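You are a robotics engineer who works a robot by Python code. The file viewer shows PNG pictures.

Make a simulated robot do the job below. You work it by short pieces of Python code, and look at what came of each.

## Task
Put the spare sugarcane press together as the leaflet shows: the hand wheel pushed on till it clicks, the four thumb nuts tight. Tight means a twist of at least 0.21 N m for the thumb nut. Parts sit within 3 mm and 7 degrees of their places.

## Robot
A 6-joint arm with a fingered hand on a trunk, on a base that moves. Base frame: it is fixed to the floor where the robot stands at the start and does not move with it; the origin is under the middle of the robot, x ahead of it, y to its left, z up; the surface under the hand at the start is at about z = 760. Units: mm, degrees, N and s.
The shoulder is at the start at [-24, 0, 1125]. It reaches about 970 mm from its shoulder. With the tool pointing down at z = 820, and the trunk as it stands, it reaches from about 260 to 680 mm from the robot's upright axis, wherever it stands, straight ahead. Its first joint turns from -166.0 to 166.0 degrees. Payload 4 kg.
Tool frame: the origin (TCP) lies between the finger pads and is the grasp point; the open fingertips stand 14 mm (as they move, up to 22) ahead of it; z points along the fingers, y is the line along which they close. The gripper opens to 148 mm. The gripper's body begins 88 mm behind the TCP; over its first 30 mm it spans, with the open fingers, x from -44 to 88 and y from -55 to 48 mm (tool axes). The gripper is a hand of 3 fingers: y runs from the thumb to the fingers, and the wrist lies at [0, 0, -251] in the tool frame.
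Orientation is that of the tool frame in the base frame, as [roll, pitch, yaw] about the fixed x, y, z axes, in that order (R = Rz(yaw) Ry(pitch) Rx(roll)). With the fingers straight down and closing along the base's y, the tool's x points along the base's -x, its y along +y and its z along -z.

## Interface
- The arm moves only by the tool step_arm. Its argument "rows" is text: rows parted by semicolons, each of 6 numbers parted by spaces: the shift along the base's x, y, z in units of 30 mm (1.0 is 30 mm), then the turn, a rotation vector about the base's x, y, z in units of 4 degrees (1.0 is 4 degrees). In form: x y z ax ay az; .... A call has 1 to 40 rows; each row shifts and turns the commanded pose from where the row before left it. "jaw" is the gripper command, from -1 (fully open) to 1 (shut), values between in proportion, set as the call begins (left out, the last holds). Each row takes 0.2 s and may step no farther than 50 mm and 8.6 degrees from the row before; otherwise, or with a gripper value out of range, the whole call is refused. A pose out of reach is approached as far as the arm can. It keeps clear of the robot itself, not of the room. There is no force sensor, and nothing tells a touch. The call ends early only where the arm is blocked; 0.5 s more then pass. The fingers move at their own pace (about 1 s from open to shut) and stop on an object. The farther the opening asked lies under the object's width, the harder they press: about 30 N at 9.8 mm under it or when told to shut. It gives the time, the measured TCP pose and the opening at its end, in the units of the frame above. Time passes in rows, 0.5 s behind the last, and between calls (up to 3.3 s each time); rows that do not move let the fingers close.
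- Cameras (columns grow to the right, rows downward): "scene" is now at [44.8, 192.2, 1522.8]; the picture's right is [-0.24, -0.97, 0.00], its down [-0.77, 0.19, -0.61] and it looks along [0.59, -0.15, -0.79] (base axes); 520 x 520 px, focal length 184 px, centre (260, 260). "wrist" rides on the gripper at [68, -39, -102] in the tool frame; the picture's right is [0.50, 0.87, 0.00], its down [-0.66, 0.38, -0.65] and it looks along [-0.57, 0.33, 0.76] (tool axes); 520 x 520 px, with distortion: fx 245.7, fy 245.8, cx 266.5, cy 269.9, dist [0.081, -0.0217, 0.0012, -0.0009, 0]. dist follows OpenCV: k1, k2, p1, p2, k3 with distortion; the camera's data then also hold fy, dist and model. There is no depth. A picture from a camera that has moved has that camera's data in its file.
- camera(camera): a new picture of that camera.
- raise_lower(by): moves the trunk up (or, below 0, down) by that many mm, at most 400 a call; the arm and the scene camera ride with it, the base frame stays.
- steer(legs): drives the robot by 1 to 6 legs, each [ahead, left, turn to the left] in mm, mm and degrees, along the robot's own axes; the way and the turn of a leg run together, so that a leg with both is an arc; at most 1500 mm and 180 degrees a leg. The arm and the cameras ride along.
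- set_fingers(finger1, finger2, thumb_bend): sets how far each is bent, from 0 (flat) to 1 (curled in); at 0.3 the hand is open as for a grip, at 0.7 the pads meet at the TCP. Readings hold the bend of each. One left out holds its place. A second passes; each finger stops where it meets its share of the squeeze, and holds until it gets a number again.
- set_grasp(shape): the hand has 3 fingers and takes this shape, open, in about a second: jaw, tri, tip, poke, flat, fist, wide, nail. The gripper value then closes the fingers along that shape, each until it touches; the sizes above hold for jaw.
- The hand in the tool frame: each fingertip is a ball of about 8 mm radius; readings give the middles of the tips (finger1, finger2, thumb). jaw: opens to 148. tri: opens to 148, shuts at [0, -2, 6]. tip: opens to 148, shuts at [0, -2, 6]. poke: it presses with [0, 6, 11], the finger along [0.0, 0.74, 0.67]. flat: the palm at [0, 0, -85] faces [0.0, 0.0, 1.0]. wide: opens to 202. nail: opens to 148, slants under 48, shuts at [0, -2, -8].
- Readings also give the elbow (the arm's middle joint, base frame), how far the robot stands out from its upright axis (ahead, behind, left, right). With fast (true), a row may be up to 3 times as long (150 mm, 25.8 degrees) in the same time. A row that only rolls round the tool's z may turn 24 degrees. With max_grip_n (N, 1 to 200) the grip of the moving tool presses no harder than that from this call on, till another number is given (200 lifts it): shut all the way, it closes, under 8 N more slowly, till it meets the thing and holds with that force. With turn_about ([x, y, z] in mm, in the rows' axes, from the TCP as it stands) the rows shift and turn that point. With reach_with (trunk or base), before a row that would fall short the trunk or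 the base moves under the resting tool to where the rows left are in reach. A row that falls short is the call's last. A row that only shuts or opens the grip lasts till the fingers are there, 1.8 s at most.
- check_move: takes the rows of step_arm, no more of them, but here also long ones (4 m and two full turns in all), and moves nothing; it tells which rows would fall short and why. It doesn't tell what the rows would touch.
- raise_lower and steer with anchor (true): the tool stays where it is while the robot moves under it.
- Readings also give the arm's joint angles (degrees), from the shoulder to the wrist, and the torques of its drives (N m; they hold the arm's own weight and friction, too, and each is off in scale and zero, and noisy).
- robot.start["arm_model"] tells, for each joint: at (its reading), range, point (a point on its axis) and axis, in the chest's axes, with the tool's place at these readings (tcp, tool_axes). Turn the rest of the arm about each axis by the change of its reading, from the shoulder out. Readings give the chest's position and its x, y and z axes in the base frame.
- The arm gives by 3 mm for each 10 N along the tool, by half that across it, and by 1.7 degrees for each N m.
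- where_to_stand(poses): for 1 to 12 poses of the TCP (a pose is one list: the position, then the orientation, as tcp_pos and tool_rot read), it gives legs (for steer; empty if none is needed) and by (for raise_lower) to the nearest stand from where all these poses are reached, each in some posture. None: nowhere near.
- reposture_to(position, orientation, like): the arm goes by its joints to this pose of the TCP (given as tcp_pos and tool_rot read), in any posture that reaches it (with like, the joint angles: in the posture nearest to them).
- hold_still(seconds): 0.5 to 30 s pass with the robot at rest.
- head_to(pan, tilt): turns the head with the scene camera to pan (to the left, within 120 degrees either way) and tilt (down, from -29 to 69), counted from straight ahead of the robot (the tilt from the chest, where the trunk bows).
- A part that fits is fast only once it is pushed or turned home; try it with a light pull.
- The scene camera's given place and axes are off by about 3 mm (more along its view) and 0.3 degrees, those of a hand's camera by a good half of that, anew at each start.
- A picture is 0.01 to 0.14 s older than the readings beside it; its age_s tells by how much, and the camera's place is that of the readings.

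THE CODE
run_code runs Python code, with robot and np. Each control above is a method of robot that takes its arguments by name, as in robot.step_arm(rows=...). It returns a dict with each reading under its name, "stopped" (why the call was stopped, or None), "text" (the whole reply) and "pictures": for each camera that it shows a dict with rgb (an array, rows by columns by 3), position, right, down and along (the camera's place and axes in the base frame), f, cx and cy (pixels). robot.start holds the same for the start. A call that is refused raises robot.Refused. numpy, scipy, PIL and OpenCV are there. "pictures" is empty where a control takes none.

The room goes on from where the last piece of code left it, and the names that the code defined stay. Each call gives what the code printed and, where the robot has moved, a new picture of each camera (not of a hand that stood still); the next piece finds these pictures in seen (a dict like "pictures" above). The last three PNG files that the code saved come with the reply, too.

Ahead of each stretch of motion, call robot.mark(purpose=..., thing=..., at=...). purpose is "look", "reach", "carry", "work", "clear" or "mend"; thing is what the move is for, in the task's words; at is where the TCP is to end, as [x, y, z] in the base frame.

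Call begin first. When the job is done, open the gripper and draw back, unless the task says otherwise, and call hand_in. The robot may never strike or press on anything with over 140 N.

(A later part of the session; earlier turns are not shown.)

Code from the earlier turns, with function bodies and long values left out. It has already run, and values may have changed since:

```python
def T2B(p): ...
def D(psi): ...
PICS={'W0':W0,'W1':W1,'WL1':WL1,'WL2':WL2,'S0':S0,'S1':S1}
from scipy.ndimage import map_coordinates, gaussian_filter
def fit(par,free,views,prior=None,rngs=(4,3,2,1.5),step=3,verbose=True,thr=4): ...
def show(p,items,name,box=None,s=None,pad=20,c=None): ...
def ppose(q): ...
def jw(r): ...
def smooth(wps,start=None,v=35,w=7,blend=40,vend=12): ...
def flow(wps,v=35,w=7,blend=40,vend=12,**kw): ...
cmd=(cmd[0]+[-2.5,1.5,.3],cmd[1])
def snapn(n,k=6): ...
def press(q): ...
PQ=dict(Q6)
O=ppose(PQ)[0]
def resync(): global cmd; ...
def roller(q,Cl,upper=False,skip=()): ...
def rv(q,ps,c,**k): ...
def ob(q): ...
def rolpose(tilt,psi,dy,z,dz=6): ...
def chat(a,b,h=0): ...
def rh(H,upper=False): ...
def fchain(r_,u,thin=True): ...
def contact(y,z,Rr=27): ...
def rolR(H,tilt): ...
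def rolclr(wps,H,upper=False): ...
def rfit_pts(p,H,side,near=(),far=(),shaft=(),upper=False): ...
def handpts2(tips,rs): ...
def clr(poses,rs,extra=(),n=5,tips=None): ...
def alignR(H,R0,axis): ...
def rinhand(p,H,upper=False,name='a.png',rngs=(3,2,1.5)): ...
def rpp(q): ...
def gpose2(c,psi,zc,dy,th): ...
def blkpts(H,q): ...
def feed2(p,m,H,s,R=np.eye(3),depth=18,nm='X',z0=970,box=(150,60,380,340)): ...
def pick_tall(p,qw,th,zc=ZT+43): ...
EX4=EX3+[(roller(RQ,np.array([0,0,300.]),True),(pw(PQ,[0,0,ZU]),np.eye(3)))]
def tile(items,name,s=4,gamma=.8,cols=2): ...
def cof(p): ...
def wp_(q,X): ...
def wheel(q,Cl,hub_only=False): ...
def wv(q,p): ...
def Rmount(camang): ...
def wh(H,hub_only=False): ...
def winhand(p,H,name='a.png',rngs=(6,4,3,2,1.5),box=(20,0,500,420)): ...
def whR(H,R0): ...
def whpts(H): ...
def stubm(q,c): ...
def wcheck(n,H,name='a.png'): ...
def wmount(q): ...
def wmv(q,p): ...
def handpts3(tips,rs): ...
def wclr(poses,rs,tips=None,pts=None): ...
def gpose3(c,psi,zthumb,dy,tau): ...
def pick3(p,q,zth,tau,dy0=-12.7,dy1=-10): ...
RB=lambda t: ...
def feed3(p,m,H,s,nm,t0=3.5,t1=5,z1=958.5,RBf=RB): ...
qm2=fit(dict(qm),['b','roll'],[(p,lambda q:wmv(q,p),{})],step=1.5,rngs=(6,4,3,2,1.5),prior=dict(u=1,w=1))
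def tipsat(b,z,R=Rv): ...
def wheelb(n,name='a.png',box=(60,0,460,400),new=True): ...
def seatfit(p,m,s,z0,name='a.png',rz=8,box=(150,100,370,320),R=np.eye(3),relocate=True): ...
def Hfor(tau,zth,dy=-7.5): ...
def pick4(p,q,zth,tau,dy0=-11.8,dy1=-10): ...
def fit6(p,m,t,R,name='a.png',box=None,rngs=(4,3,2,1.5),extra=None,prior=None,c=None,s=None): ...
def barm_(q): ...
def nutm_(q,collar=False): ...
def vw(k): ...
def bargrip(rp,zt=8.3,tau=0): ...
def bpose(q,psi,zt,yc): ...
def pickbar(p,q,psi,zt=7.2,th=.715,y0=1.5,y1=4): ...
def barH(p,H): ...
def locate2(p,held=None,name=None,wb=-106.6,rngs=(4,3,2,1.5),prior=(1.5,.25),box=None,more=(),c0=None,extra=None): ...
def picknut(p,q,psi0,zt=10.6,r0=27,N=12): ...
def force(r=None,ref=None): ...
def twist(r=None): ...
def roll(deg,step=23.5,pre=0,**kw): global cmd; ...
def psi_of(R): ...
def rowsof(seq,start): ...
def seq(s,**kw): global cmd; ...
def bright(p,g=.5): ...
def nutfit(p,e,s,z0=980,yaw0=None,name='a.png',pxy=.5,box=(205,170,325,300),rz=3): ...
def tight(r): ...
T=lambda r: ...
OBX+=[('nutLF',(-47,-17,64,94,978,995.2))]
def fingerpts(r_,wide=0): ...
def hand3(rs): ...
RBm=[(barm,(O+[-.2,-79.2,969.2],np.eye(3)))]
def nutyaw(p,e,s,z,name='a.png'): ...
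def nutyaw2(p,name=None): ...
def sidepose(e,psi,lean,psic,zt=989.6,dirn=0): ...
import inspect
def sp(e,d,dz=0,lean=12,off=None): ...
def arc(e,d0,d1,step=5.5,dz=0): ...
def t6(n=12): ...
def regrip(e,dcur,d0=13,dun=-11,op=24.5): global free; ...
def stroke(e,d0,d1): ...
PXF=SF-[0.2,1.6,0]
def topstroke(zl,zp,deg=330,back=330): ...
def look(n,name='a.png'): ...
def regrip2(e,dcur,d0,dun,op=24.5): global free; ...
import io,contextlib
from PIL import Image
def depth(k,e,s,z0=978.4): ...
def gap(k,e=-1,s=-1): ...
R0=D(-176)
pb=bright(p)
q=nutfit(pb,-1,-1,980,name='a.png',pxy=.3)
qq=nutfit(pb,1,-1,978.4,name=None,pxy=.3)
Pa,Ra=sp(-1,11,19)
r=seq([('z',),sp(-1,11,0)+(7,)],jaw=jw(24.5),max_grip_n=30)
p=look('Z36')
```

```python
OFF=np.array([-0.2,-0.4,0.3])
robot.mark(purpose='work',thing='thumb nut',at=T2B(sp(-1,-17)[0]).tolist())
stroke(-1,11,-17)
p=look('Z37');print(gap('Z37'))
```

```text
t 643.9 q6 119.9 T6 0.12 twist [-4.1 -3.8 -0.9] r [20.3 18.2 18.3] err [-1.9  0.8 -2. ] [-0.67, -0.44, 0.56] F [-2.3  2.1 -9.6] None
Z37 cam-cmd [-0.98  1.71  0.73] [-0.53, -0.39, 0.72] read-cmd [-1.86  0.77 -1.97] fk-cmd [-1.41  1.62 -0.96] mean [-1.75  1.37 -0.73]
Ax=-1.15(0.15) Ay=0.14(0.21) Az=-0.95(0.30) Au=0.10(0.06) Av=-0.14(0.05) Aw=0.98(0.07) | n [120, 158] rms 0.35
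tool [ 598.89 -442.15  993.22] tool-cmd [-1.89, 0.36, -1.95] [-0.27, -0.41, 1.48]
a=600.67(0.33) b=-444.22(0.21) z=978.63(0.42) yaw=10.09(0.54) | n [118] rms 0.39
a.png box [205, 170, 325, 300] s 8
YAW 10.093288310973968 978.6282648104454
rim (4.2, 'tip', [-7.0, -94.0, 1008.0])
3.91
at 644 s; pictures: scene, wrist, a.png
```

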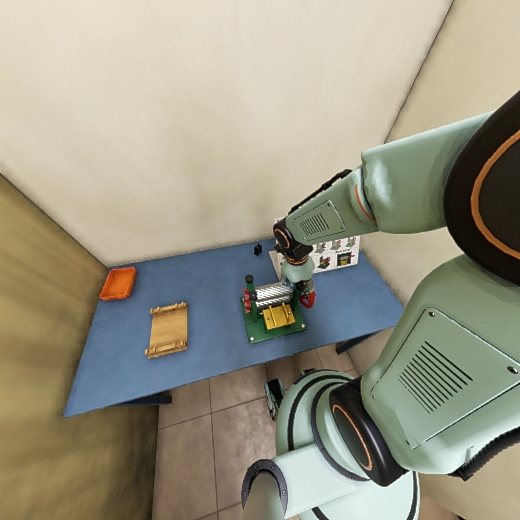

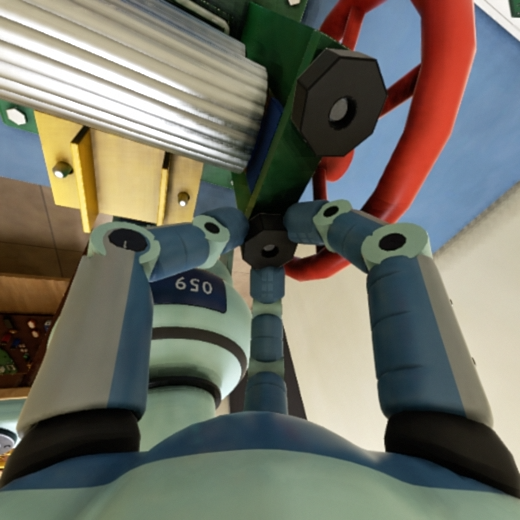

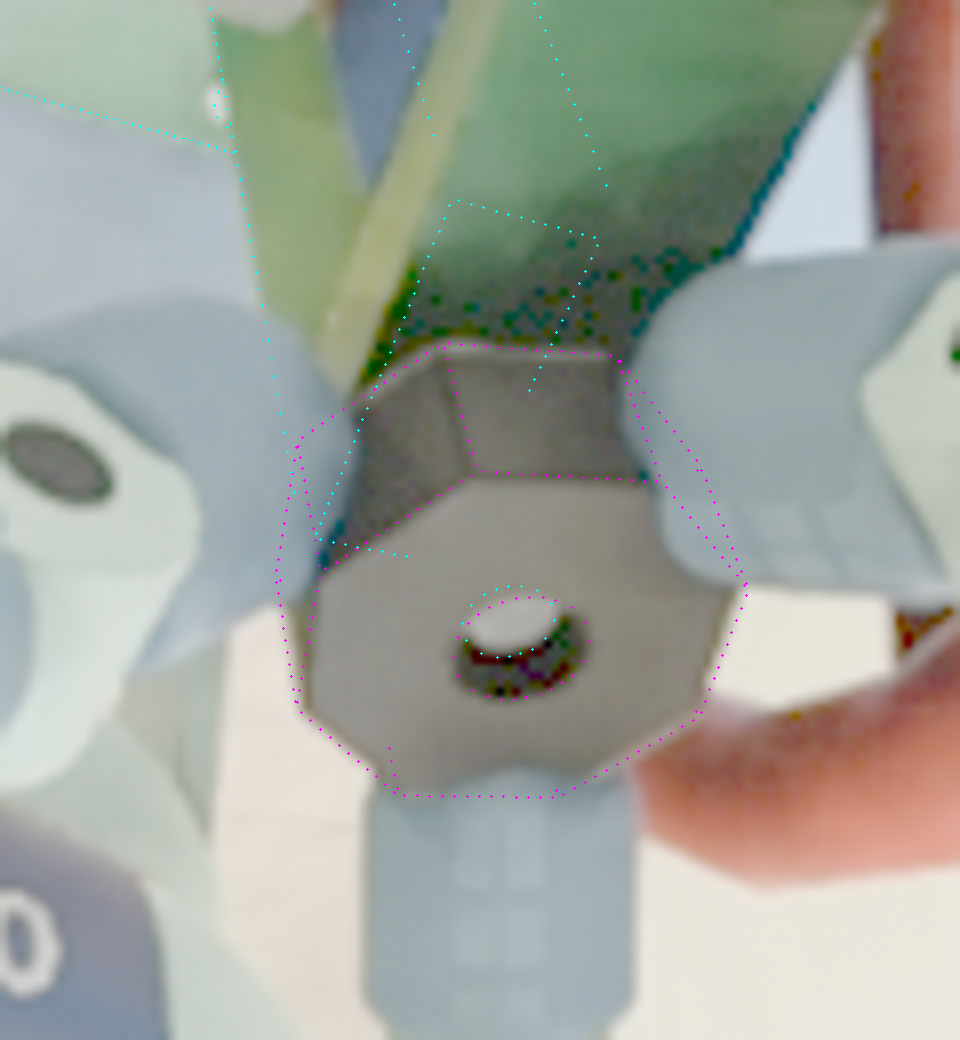

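```python
regrip2(-1,-17,12,-17,op=25.5)
p=look('Z38',None)
stroke(-1,12,-17)
p=look('Z39');print(gap('Z38'),gap('Z39'))
```

```text
t 645.9 q6 96.5 T6 -0.08 twist [-2.5 -0.3 -1.4] r [25.1 25.9 25.1] err [-0.6  1.2 -0.4] [-0.56, -1.09, 0.27] F [-1.6  2.   2.9] None
Z38 cam-cmd [0.71 0.97 0.76] [-0.45, -1.11, 0.51] read-cmd [-0.59  1.17 -0.37] fk-cmd [0.73 1.91 0.48] mean [-0.05  1.35  0.29]
Ax=0.61(0.22) Ay=-1.38(0.25) Az=0.51(0.23) Au=0.02(0.07) Av=-0.06(0.04) Aw=-0.42(0.10) | n [157, 147] rms 0.35
tool [ 600.25 -442.15  995.9 ] tool-cmd [0.09, 0.33, 0.73] [-0.3, -0.84, -0.07]
a=599.74(0.13) b=-445.84(0.20) z=978.06(0.27) yaw=12.19(0.37) | n [254] rms 0.35
YAW 12.188405481008678 978.0596880292053
rim (1.7, 'tip', [-49.0, -97.0, 994.0])
t 648.4 q6 120.4 T6 0.23 twist [-16.1 -10.8  -0.6] r [18.3 20.1 18.9] err [-0.8  1.3 -0.8] [-0.84, -0.82, 0.86] F [ 2.9  0.8 -8. ] None
Z39 cam-cmd [ 0.    1.51 -0.77] [-0.77, -0.9, 0.98] read-cmd [-0.77  1.28 -0.77] fk-cmd [ 0.58  1.36 -0.69] mean [-0.4   1.38 -0.74]
Ax=-1.14(0.12) Ay=-0.59(0.17) Az=0.11(0.23) Au=0.17(0.05) Av=-0.33(0.04) Aw=0.40(0.06) | n [138, 153] rms 0.31
tool [ 600.11 -441.97  993.95] tool-cmd [-0.68, 0.54, -1.22] [-0.36, -0.97, 1.09]
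a=600.41(0.35) b=-444.16(0.19) z=978.74(0.43) yaw=-3.31(0.76) | n [92] rms 0.37
a.png box [205, 170, 325, 300] s 8
YAW 41.69220531601999 978.7417676154411
rim (8.0, 'tip', [-4.0, -91.0, 1012.0])
4.2 4.12
at 648 s; pictures: scene, wrist, a.png
```

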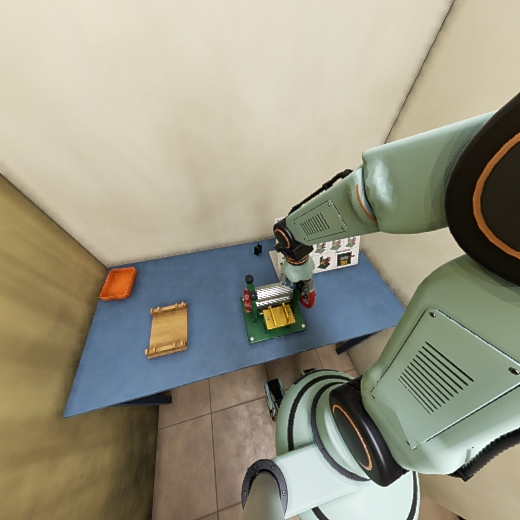

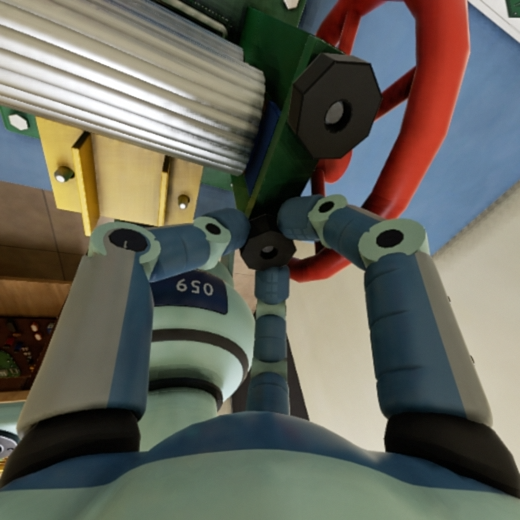

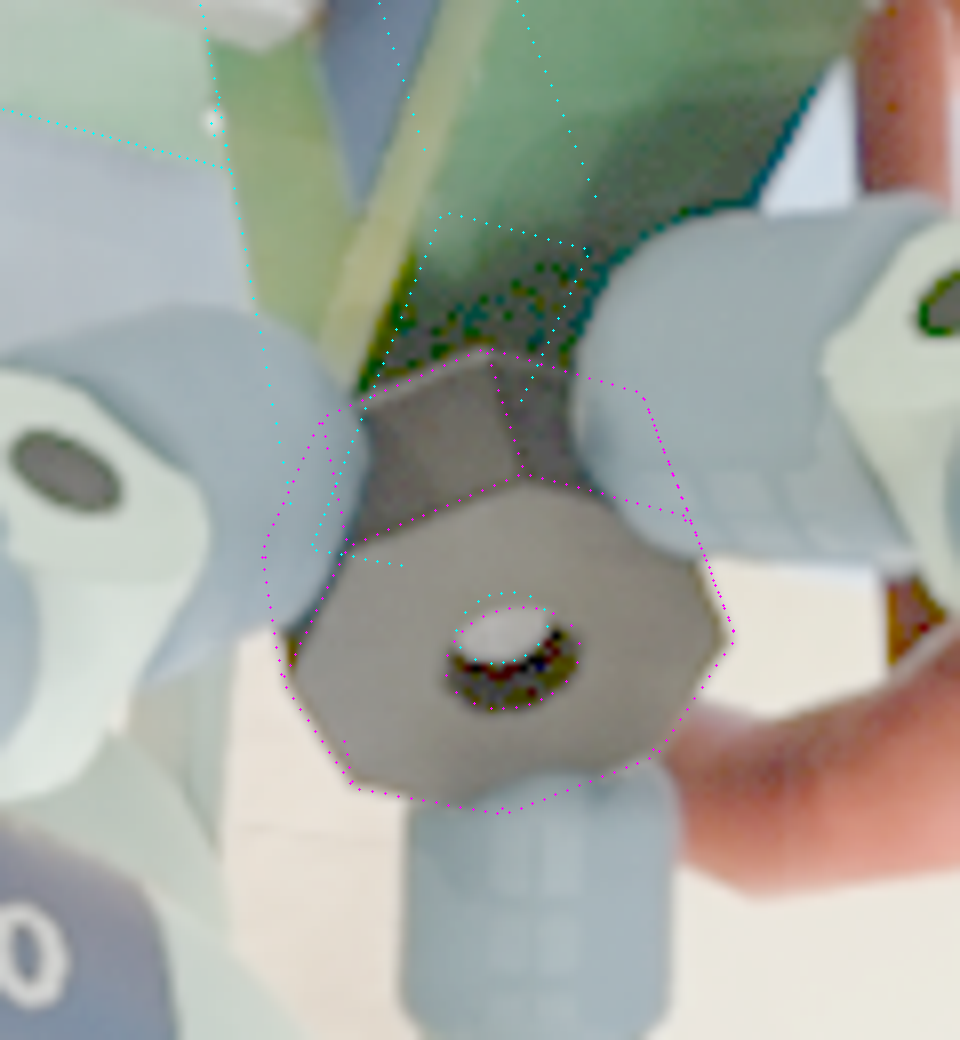

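```python
regrip2(-1,-17,12,-12,op=25.5)
p=look('Z40',None)
stroke(-1,12,-18)
p=look('Z41');print(gap('Z40'),gap('Z41'))
```

```text
t 649.5 q6 116.3 T6 0.33 twist [-7.6 -4.2 -0.6] r [17.8 20.7 18.9] err [ 0.6  0.7 -0.3] [-0.66, -0.9, 0.86] F [  6.4   1.8 -12.1] None
t 652.1 q6 96.3 T6 -0.01 twist [-1.5  0.2  0.9] r [24.9 26.2 25.2] err [-1.4  1.8  0.5] [-0.37, -1.03, 0.46] F [ 2.6 -2.6 -2.3] None
Z40 cam-cmd [-0.07  0.22  1.09] [-0.38, -1.07, 0.61] read-cmd [-1.43  1.84  0.53] fk-cmd [0.02 0.76 0.68] mean [-0.83  0.94  0.77]
Ax=0.29(0.22) Ay=-1.11(0.23) Az=0.31(0.21) Au=-0.00(0.07) Av=-0.02(0.04) Aw=-0.03(0.09) | n [155, 147] rms 0.33
tool [ 599.61 -442.62  996.23] tool-cmd [-0.55, -0.14, 1.06] [-0.27, -0.78, 0.39]
a=600.10(0.16) b=-444.90(0.24) z=979.03(0.31) yaw=-5.60(0.39) | n [264] rms 0.38
YAW 39.39564515605785 979.0316896823945
rim (1.1, 'tip', [-50.0, -98.0, 994.0])
t 655.2 q6 120.3 T6 0.29 twist [-20.3 -15.4   0.3] r [18.5 20.4 18.4] err [-0.1  0.1 -0.6] [-0.5, -0.57, 1.06] F [  3.5   3.4 -12.1] None
Z41 cam-cmd [0.48 0.78 0.8 ] [-0.5, -0.6, 1.18] read-cmd [-0.09  0.13 -0.57] fk-cmd [-0.08  1.55 -0.36] mean [-0.23  0.82 -0.04]
Ax=-0.91(0.13) Ay=-0.14(0.17) Az=-0.83(0.25) Au=0.07(0.04) Av=-0.19(0.04) Aw=0.19(0.06) | n [134, 170] rms 0.30
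tool [ 600.12 -441.98  993.98] tool-cmd [-0.69, 0.54, -1.18] [-0.28, -0.61, 1.01]
a=600.54(0.39) b=-444.13(0.19) z=978.88(0.46) yaw=-6.03(0.98) | n [79] rms 0.37
a.png box [205, 170, 325, 300] s 8
YAW 38.970035333006614 978.8799045349941
rim (8.9, 'tip', [-49.0, -90.0, 992.0])
4.25 4.01
at 655 s; pictures: scene, wrist, a.png
```

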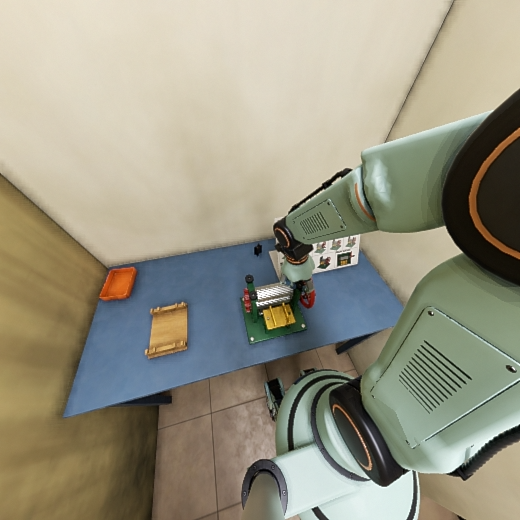

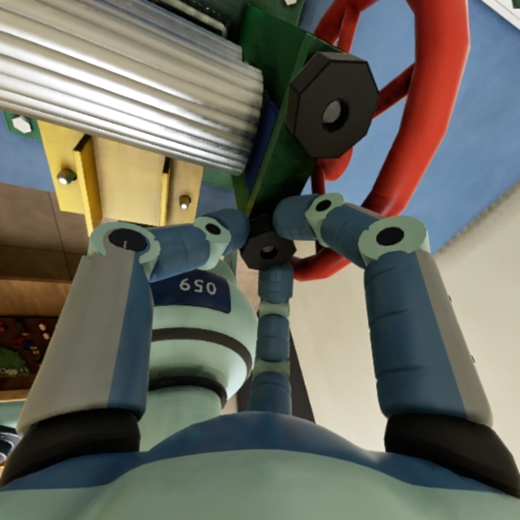

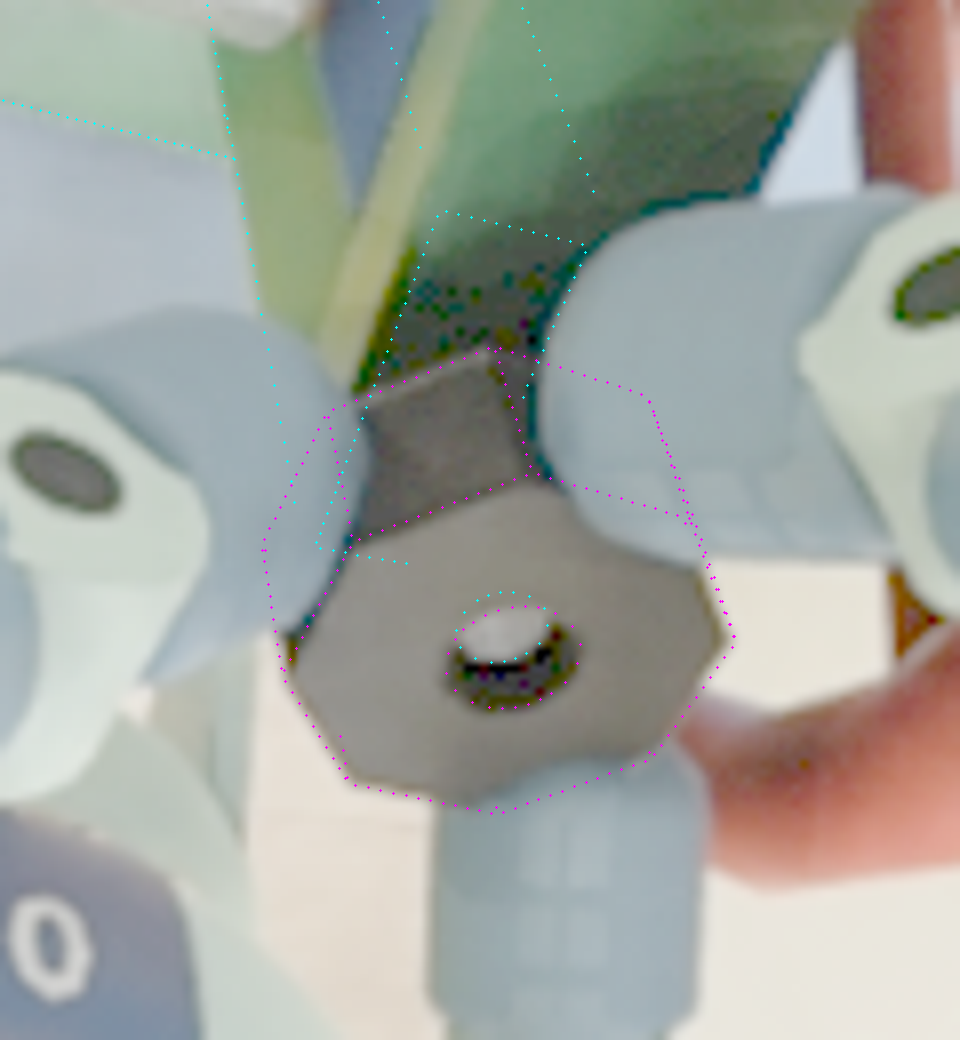

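```python
for k in ['N28','Z1','Z11','Z20','Z35','Z36','Z41']:
    pp=bright(PICS[k],.8)
    with contextlib.redirect_stdout(io.StringIO()):
        locate2(pp,None,None,wb=None,more=RBm,extra=EX4)
        q=fit(dict(qm2),['b'],[(pp,lambda q:wmv(q,pp),{})],step=1.5,rngs=(6,4,3,2,1.5))
    print(k,round(q['b'],2))
    if k in ('Z35','Z36'): show(pp,[wmv(q,pp),(press(PQ),ppose(PQ),pp['cloc'])],'a.png' if k=='Z35' else 'b.png',box=(60,0,500,330),s=3)
print(qm2)
```

```text
N28 -106.76
Z1 -106.59
Z11 -107.0
Z20 -107.25
Z35 -108.34
a.png box [60, 0, 500, 330] s 3
Z36 -108.72
b.png box [60, 0, 500, 330] s 3
Z41 -108.6
{'a': np.float64(-0.09875281842078057), 'b': -106.8, 'z': np.float64(923.5166701583978), 'roll': np.float64(98.45786856971195), 'u': np.float64(0.059580170632469336), 'w': np.float64(-0.26282566741404106)}
at 655 s; pictures: a.png, b.png
```

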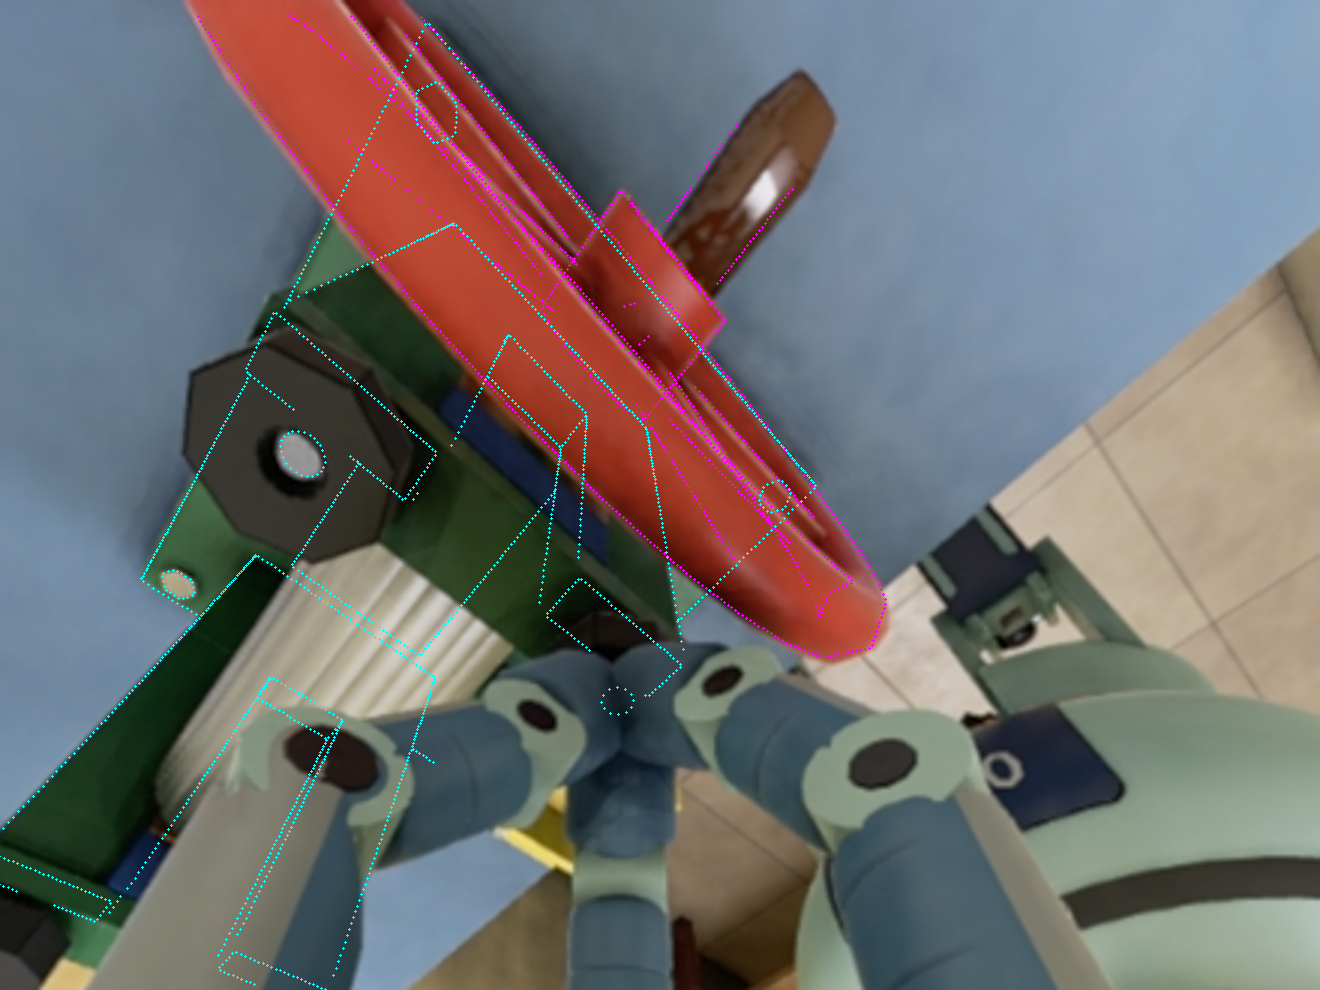

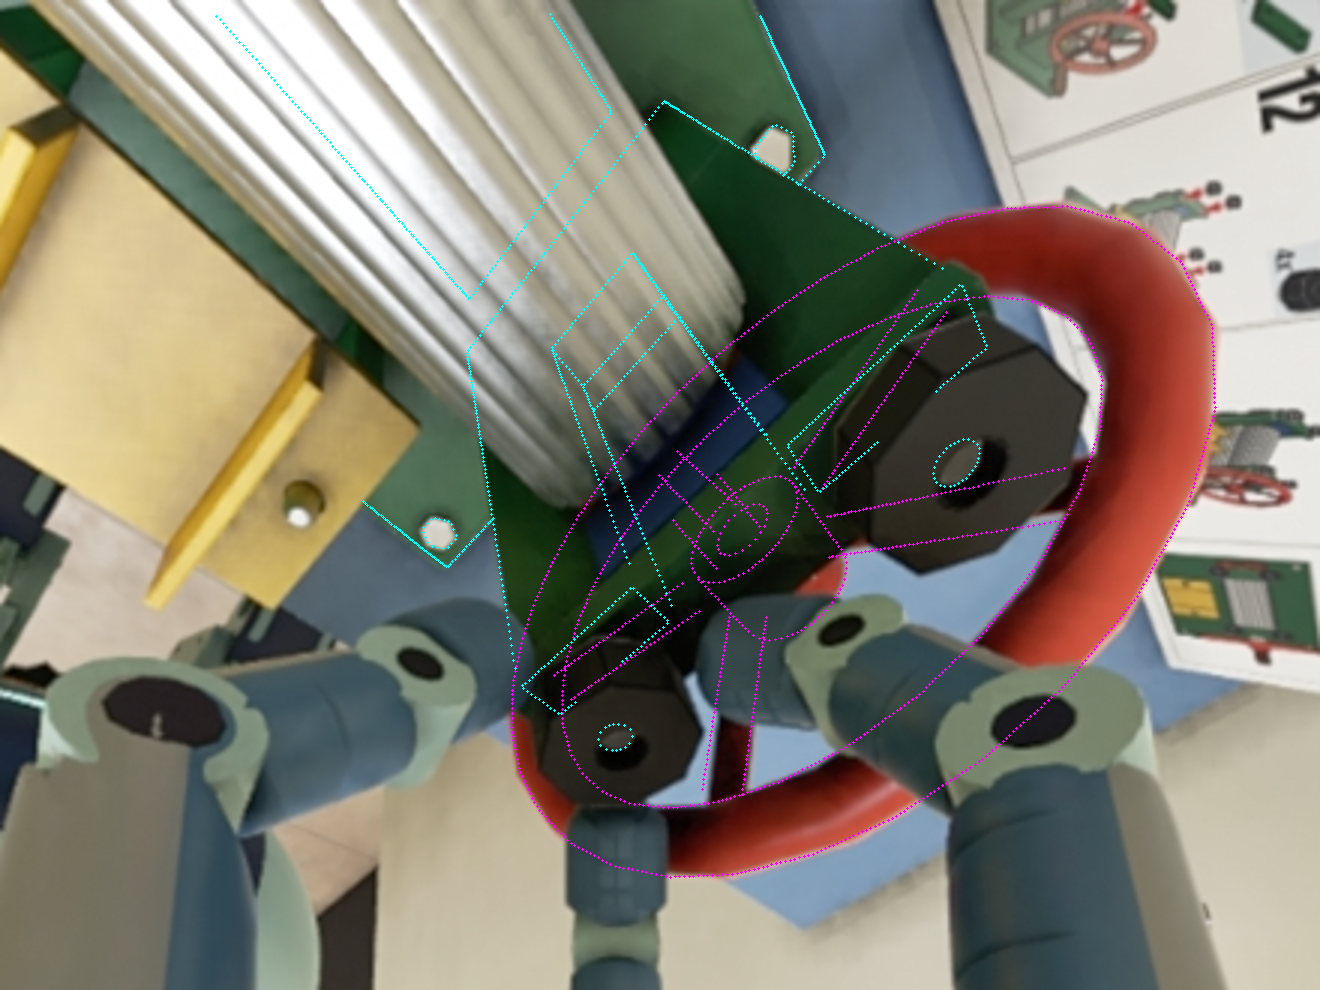

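```python
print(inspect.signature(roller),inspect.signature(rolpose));
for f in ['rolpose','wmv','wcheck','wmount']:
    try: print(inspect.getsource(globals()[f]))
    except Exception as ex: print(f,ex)
res={}
for k in ['Z2','Z4','Z6','Z22','Z23','Z25','Z27','Z29','Z31','Z33','Z36','Z38','Z40']:
    pp=bright(PICS[k],.8)
    with contextlib.redirect_stdout(io.StringIO()):
        locate2(pp,None,None,wb=None,more=RBm,extra=EX4)
        q=fit(dict(qm2),['b'],[(pp,lambda q:wmv(q,pp),{})],step=1.5,rngs=(6,4,3,2,1.5))
    print(k,round(q['b'],2));res[k]=pp
ims=[]
for k in ['Z23','Z36']:
    pp=res[k];show(pp,[(press(PQ),ppose(PQ),pp['cloc'])],'t_%s.png'%k,box=(190,60,350,220),s=6);ims.append(np.array(Image.open('t_%s.png'%k)))
Image.fromarray(np.hstack(ims)).save('a.png')
import os
for k in ['Z23','Z36']: os.remove('t_%s.png'%k)
print([ (type(e[0]).__name__, e[1][0].round(1)) for e in EX4])
```

```text
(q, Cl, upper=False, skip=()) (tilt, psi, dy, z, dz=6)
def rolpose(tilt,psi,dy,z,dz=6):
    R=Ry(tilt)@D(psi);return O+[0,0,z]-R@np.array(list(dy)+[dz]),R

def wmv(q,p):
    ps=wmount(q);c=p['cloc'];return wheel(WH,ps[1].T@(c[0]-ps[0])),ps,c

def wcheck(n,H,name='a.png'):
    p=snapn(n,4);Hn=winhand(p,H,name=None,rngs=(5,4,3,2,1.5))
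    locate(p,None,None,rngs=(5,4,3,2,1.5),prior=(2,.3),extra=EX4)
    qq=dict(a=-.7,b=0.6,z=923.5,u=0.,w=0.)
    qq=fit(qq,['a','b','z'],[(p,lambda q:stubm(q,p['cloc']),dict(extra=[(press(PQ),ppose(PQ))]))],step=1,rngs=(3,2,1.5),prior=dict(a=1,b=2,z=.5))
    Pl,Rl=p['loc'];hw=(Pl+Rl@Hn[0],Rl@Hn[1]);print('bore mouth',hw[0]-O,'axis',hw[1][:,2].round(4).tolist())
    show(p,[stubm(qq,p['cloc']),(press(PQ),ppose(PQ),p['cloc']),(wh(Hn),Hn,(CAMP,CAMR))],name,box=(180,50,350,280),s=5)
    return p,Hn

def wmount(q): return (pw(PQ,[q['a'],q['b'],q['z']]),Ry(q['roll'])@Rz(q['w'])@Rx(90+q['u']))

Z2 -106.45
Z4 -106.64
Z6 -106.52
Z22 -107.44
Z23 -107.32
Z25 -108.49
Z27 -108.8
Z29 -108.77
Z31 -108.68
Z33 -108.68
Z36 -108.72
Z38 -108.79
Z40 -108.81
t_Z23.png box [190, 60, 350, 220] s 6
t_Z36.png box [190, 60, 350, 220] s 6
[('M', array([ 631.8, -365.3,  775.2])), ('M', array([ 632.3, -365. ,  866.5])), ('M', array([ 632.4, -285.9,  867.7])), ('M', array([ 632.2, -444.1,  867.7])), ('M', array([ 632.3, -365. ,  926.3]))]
at 655 s; pictures: a.png
```

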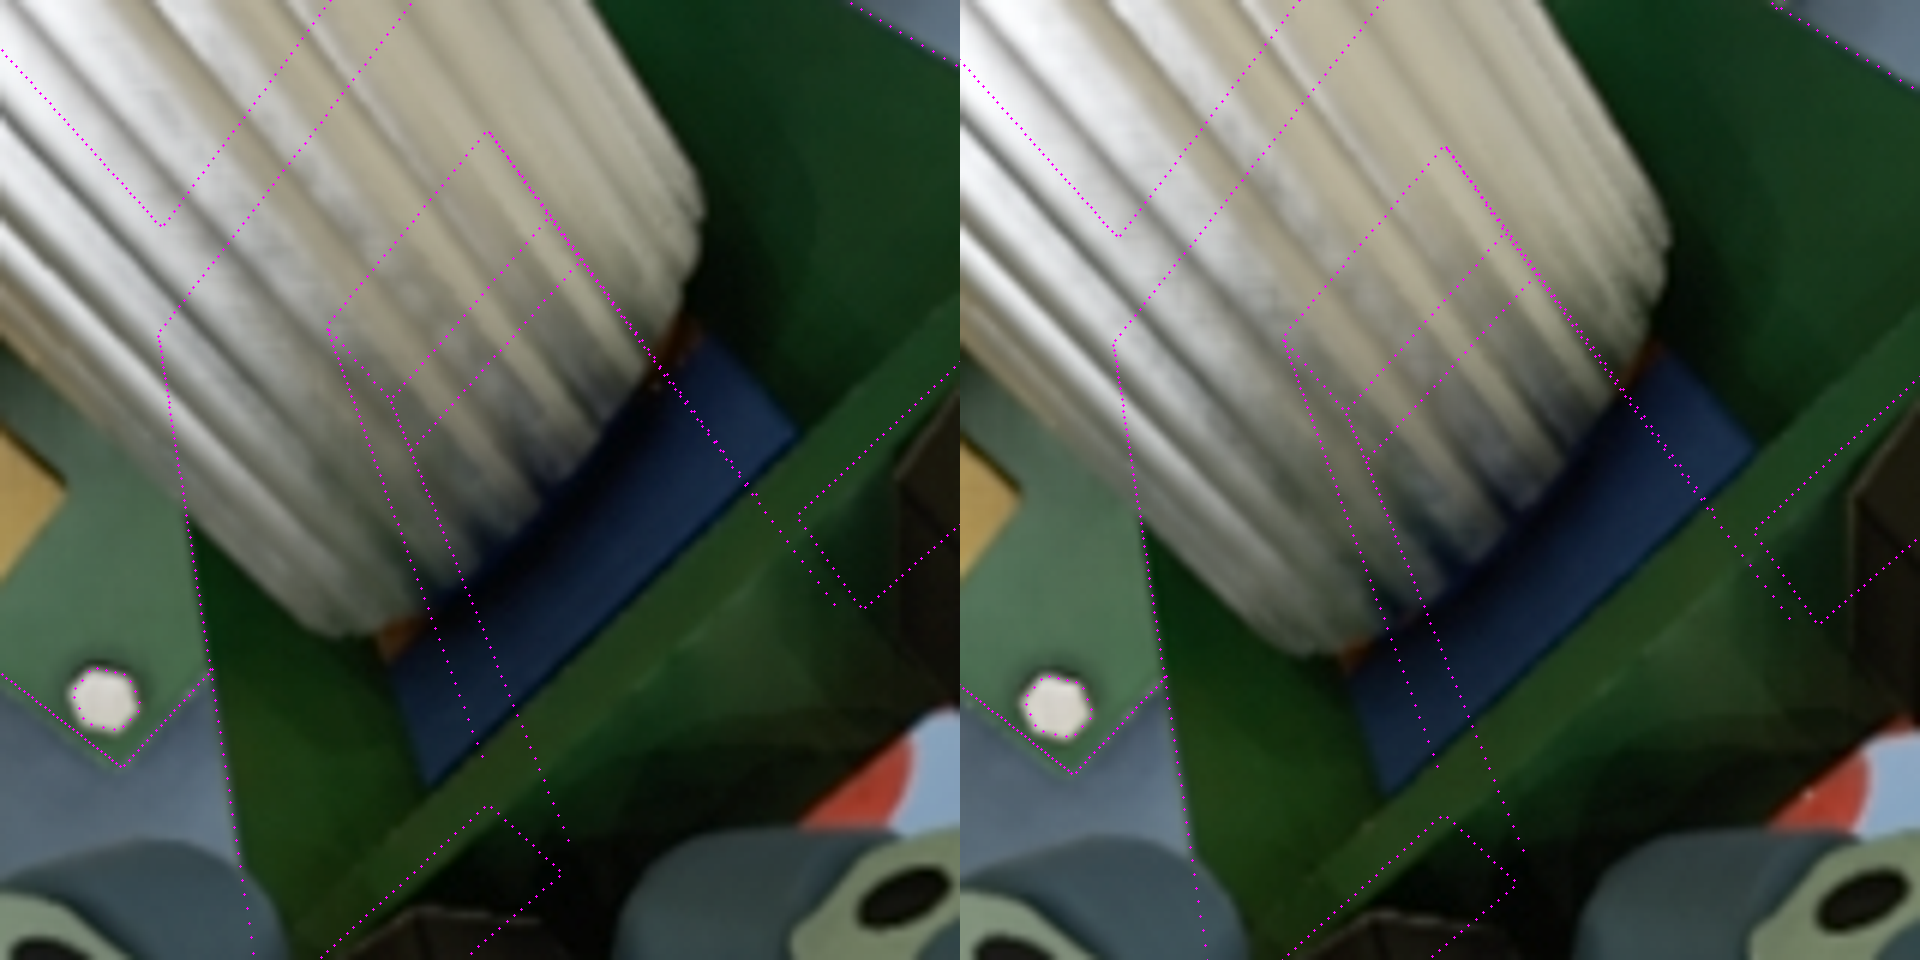

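```python
WB=-108.5
OBX.append(('nutRF',(-47,-17,-94,-64,978,995.2)))
Pu,Ru=sp(-1,-9,20)
PW=np.array([632.3,-487.3,1005.])-[0,0.4,0.5]
W=[(sp(-1,-9,42)[0]+[2,-4,0],D(-181)),(PW+[0,0,32],D(-180)),(PW,D(-180))]
S=smooth(W,(Pu,Ru),v=14,w=6,blend=10,vend=6)
print(len(S),wclr(S,[29]*3),clr(S,[29]*3))
print([wclr([(PW+[0,d,0],D(-180))],[29]*3)[0] for d in (0,2,4,6,8)],clr([(PW+[0,10,0],D(-180))],[29]*3))
```

```text
11 (5.6, 'tip', [-25.0, -137.0, 998.0]) [('nutRB/tip', 7.8), ('nutRF/tip', 7.8), ('barR/tip', 10.6), ('nutRB/mid', 20.5), ('nutRF/mid', 20.5)]
[5.6, 3.6, 1.6, -0.4, -2.4] [('nutRB/tip', 7.8), ('nutRF/tip', 7.8), ('barR/tip', 10.5), ('stud/tip', 19.2), ('nutRB/mid', 20.5)]
at 655 s; pictures: none, as the robot has not moved
```

```python
robot.mark(purpose='clear',thing='thumb nut',at=T2B(Pu).tolist())
r=seq(arc(-1,-18,-11,8),jaw=1)
r=seq([('z',),(Pu,Ru,8)],jaw=jw(25.5))
robot.mark(purpose='mend',thing='hand wheel',at=T2B(PW).tolist())
r=flow(W,v=14,w=6,blend=10,vend=6,jaw=jw(29));free=r
def wlook(n,name='a.png'):
    p=snapn(n,4);pp=bright(p,.8)
    locate2(pp,None,None,wb=None,more=RBm,extra=EX4)
    q=fit(dict(qm2,b=WB),['b'],[(pp,lambda q:wmv(q,pp),{})],step=1.5,rngs=(5,4,3,2,1.5))
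    Pl,Rl=pp['loc'];tips=np.array(p['rd']['fingertips'])@Rl.T+Pl-O;print('tips',tips.round(1).tolist())
    print('gap to rim',(np.hypot(np.hypot(tips[:,0],tips[:,2]-923.5)-79.4,tips[:,1]-(q['b']-7.3))-15.8).round(1))
    if name: show(pp,[wmv(q,pp),(press(PQ),ppose(PQ),pp['cloc'])],name,box=(60,0,500,400),s=2.6)
    return pp,q
pp,q=wlook('Z42')
qf=nutfit(pp,-1,-1,978.4,name=None,pxy=.3);print(qf)
```

```text
t 655.8 q6 114.8 T6 0.42 twist [-11.1  -6.    0.3] r [17.9 19.9 16.8] err [1.2 0.6 0. ] [-0.52, -0.52, 0.86] F [  5.    0.1 -11.3] None
t 658.3 q6 112.8 T6 0.03 twist [-0.1 -0.2 -0.7] r [25.  25.5 25.1] err [-1.4  0.3  1.4] [-0.72, -0.93, 0.06] F [-0.5  0.7 -1.8] None
t 661.0 tcpT [ 632.94 -488.07 1004.5 ] rotT [179.1  -0.8   0.3] w 42.6 J [9.3, 3.3, 0.0, 127.1, 0.7, 41.2, 80.1] base [ 288.68 -428.01] 16.5 chest [ 236.41 -428.61 1129.1 ] [-275.0, 42.0]
  err [ 0.64 -0.37 -0.  ] [-0.9  -0.8   0.29]
Z42 cam-cmd [ 1.44 -0.72 -0.09] [-0.86, -0.84, 0.3] read-cmd [ 0.64 -0.37 -0.  ] fk-cmd [ 0.22 -1.54 -0.31] mean [ 0.43 -0.88 -0.13]
Ax=0.78(0.17) Ay=0.96(0.18) Az=-0.00(0.49) Au=-0.15(0.05) Av=0.19(0.04) Aw=0.03(0.10) | n [154, 84] rms 0.34
tool [ 633.19 -487.92 1004.69] tool-cmd [0.89, -0.22, 0.19] [-0.75, -0.4, 0.24]
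b=-108.25(0.03) | n [921] rms 0.40
tips [[25.6, -137.0, 998.8], [-24.1, -138.5, 998.1], [1.0, -93.6, 999.0]]
gap to rim [5.6 7.2 6.5]
a.png box [60, 0, 500, 400] s 2.6
a=600.43(0.29) b=-443.34(0.16) z=978.43(0.49) yaw=13.86(2.19) | n [39] rms 0.50
{'a': np.float64(600.4282140967274), 'b': np.float64(-443.34010100717757), 'z': np.float64(978.4266057414012), 'yaw': np.float64(13.859068704991602)}
at 661 s; pictures: scene, wrist, a.png
```

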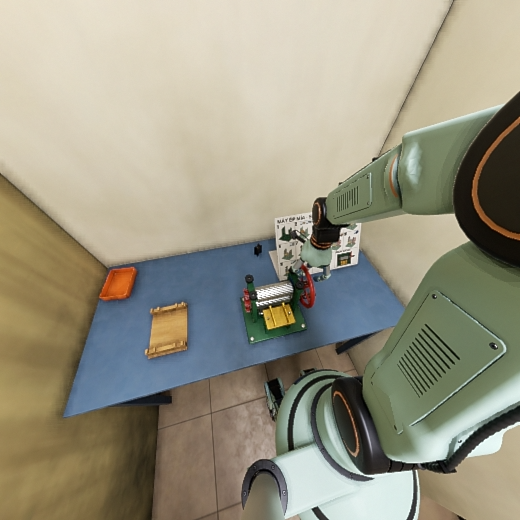

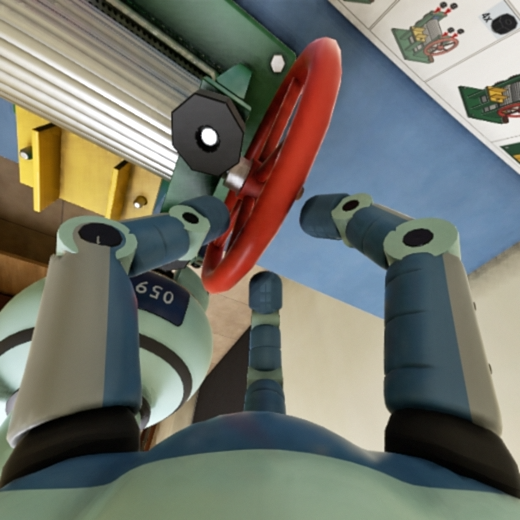

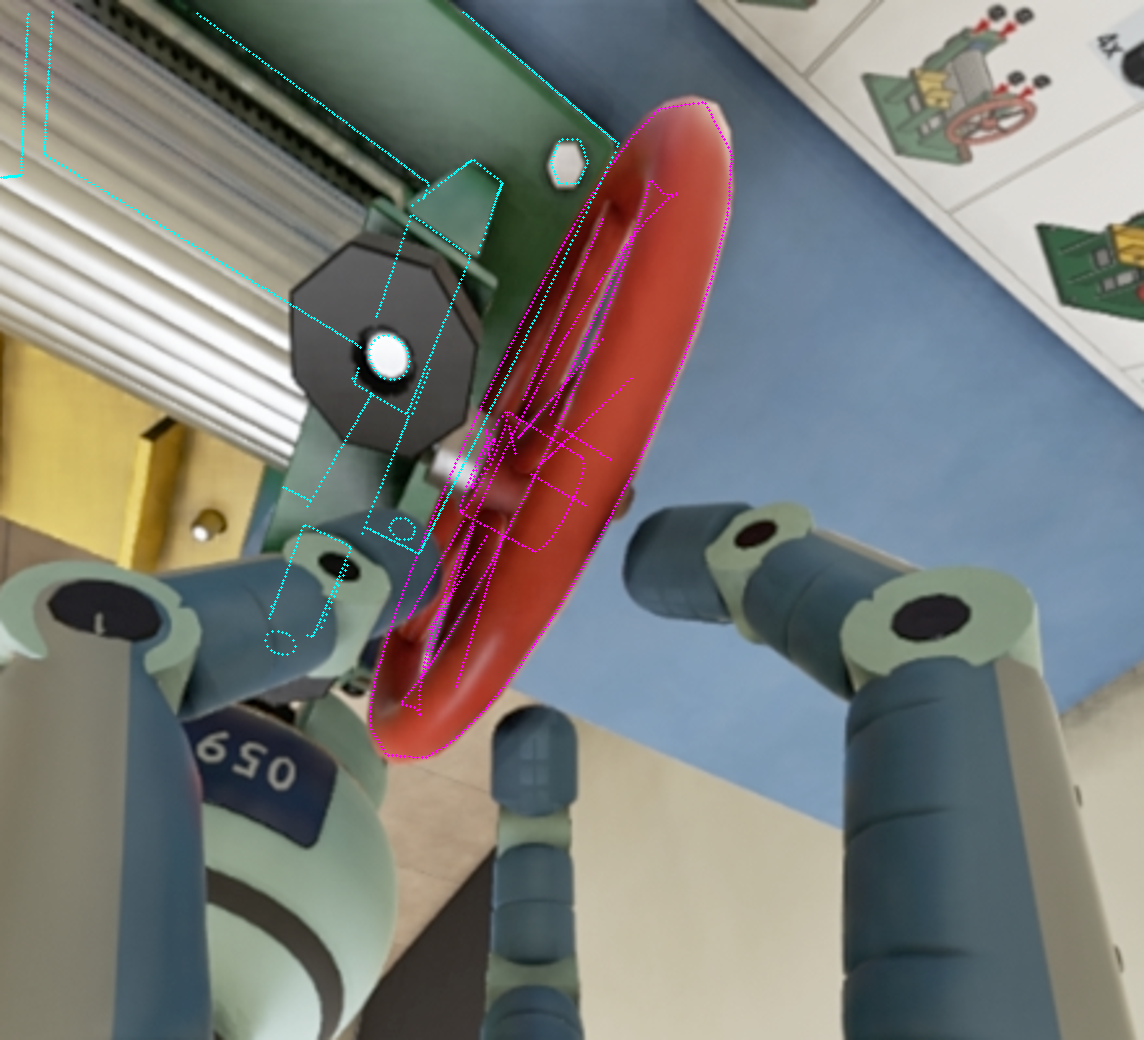

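```python
robot.mark(purpose='mend',thing='hand wheel',at=T2B(PW+[0,9,0]).tolist())
r=seq([(PW+[0,5,0],D(-180),2.5),(PW+[0,9,0],D(-180),1.4)])
pp,q=wlook('Z43')
```

```text
t 662.5 q6 81.8 T6 -0.12 twist [ 1.9 -3.3  0.4] r [30.1 29.2 29.4] err [-0.3 -0.1  0.5] [-0.9, -0.8, 0.29] F [-1.6 -3.6  2.4] None
Z43 cam-cmd [ 0.54 -1.22  0.46] [-0.81, -0.85, 0.3] read-cmd [-0.33 -0.1   0.5 ] fk-cmd [-0.86 -1.69 -0.39] mean [-0.55 -1.    0.19]
Ax=0.52(0.17) Ay=0.60(0.19) Az=-1.04(0.54) Au=-0.26(0.06) Av=0.06(0.04) Aw=0.02(0.10) | n [162, 76] rms 0.34
tool [ 632.16 -479.58 1003.9 ] tool-cmd [-0.14, -0.88, -0.6] [-0.83, -0.53, 0.23]
b=-107.88(0.03) | n [972] rms 0.40
tips [[25.5, -130.4, 998.6], [-24.4, -130.7, 997.5], [-0.0, -85.2, 998.2]]
gap to rim [-0.5 -0.2 14.5]
a.png box [60, 0, 500, 400] s 2.6
at 662 s; pictures: scene, wrist, a.png
```

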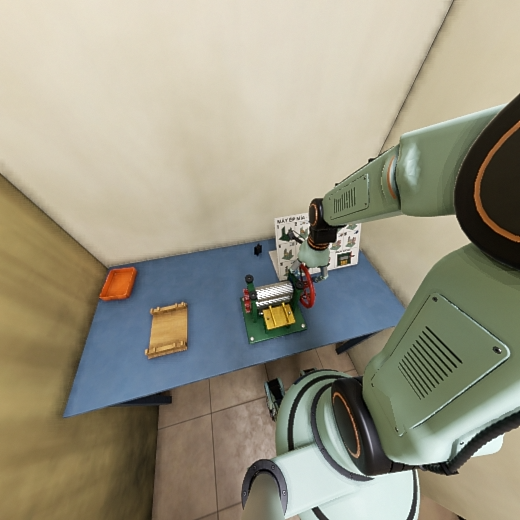

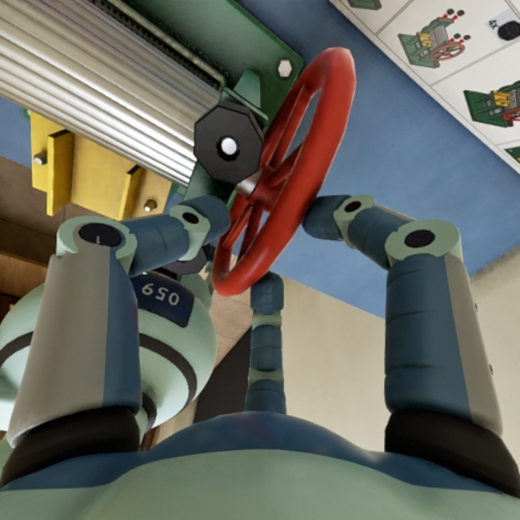

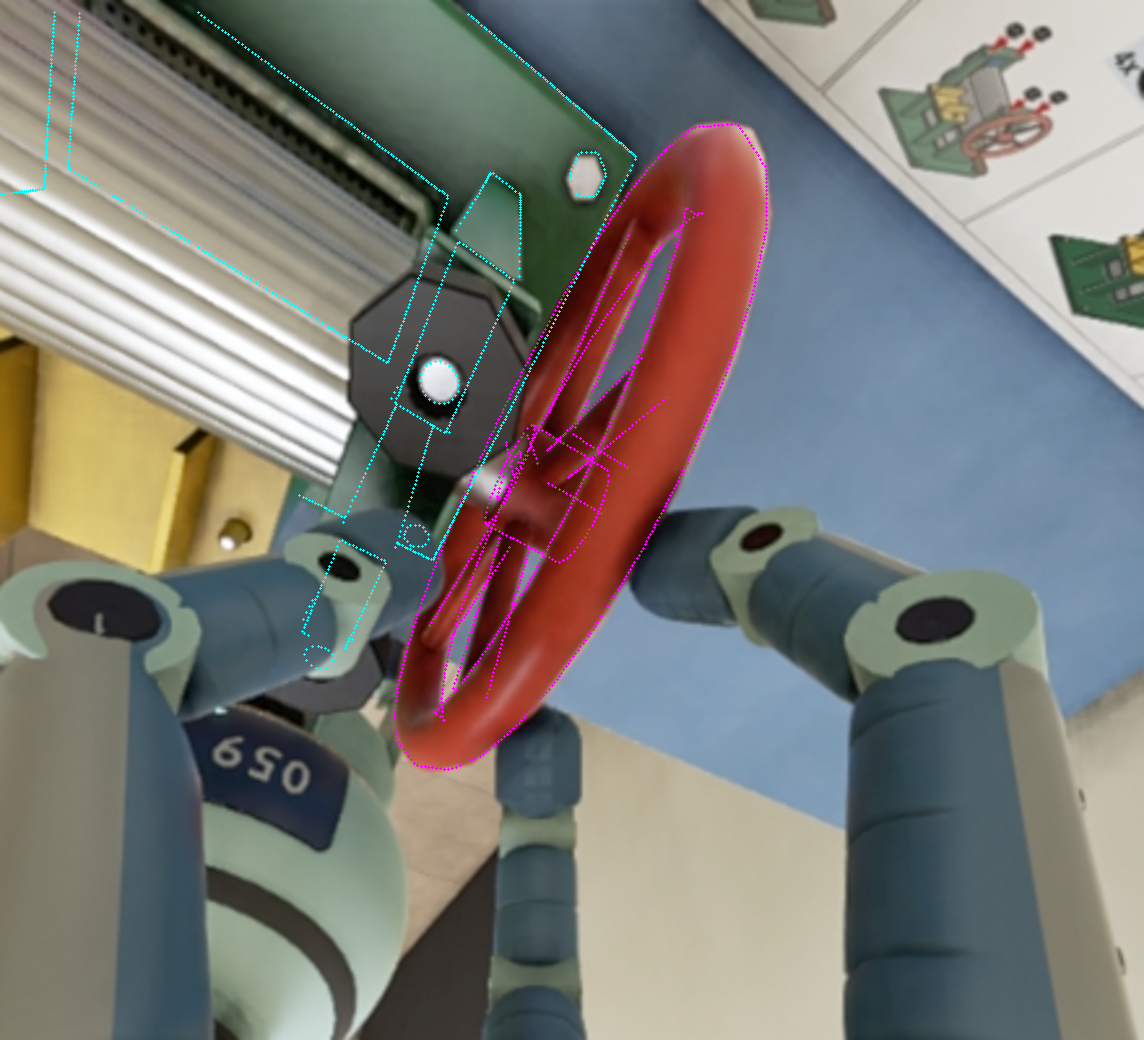

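```python
r=seq([(PW+[0,11.2,0],D(-180),1.1)])
pp,q=wlook('Z44')
```

```text
t 663.4 q6 82.1 T6 0.01 twist [ 1.9 -3.3  0.4] r [30.1 29.2 29.4] err [-0.  -1.3  1.1] [-1.0, -0.8, 0.29] F [-1.  -6.   1.7] None
Z44 cam-cmd [-0.34 -2.69  0.72] [-0.83, -0.91, 0.36] read-cmd [-0.05 -1.34  1.1 ] fk-cmd [ 0.59 -2.28 -0.55] mean [-0.26 -2.1   0.42]
Ax=-0.02(0.17) Ay=0.48(0.20) Az=-1.90(0.55) Au=-0.22(0.06) Av=0.07(0.04) Aw=0.09(0.10) | n [166, 73] rms 0.34
tool [ 631.96 -478.63 1003.25] tool-cmd [-0.34, -2.13, -1.25] [-0.8, -0.57, 0.34]
b=-107.58(0.03) | n [983] rms 0.39
tips [[25.3, -129.4, 997.9], [-24.6, -129.8, 996.8], [-0.3, -84.3, 997.5]]
gap to rim [-1.2 -0.7 15.3]
a.png box [60, 0, 500, 400] s 2.6
at 663 s; pictures: scene, wrist, a.png
```

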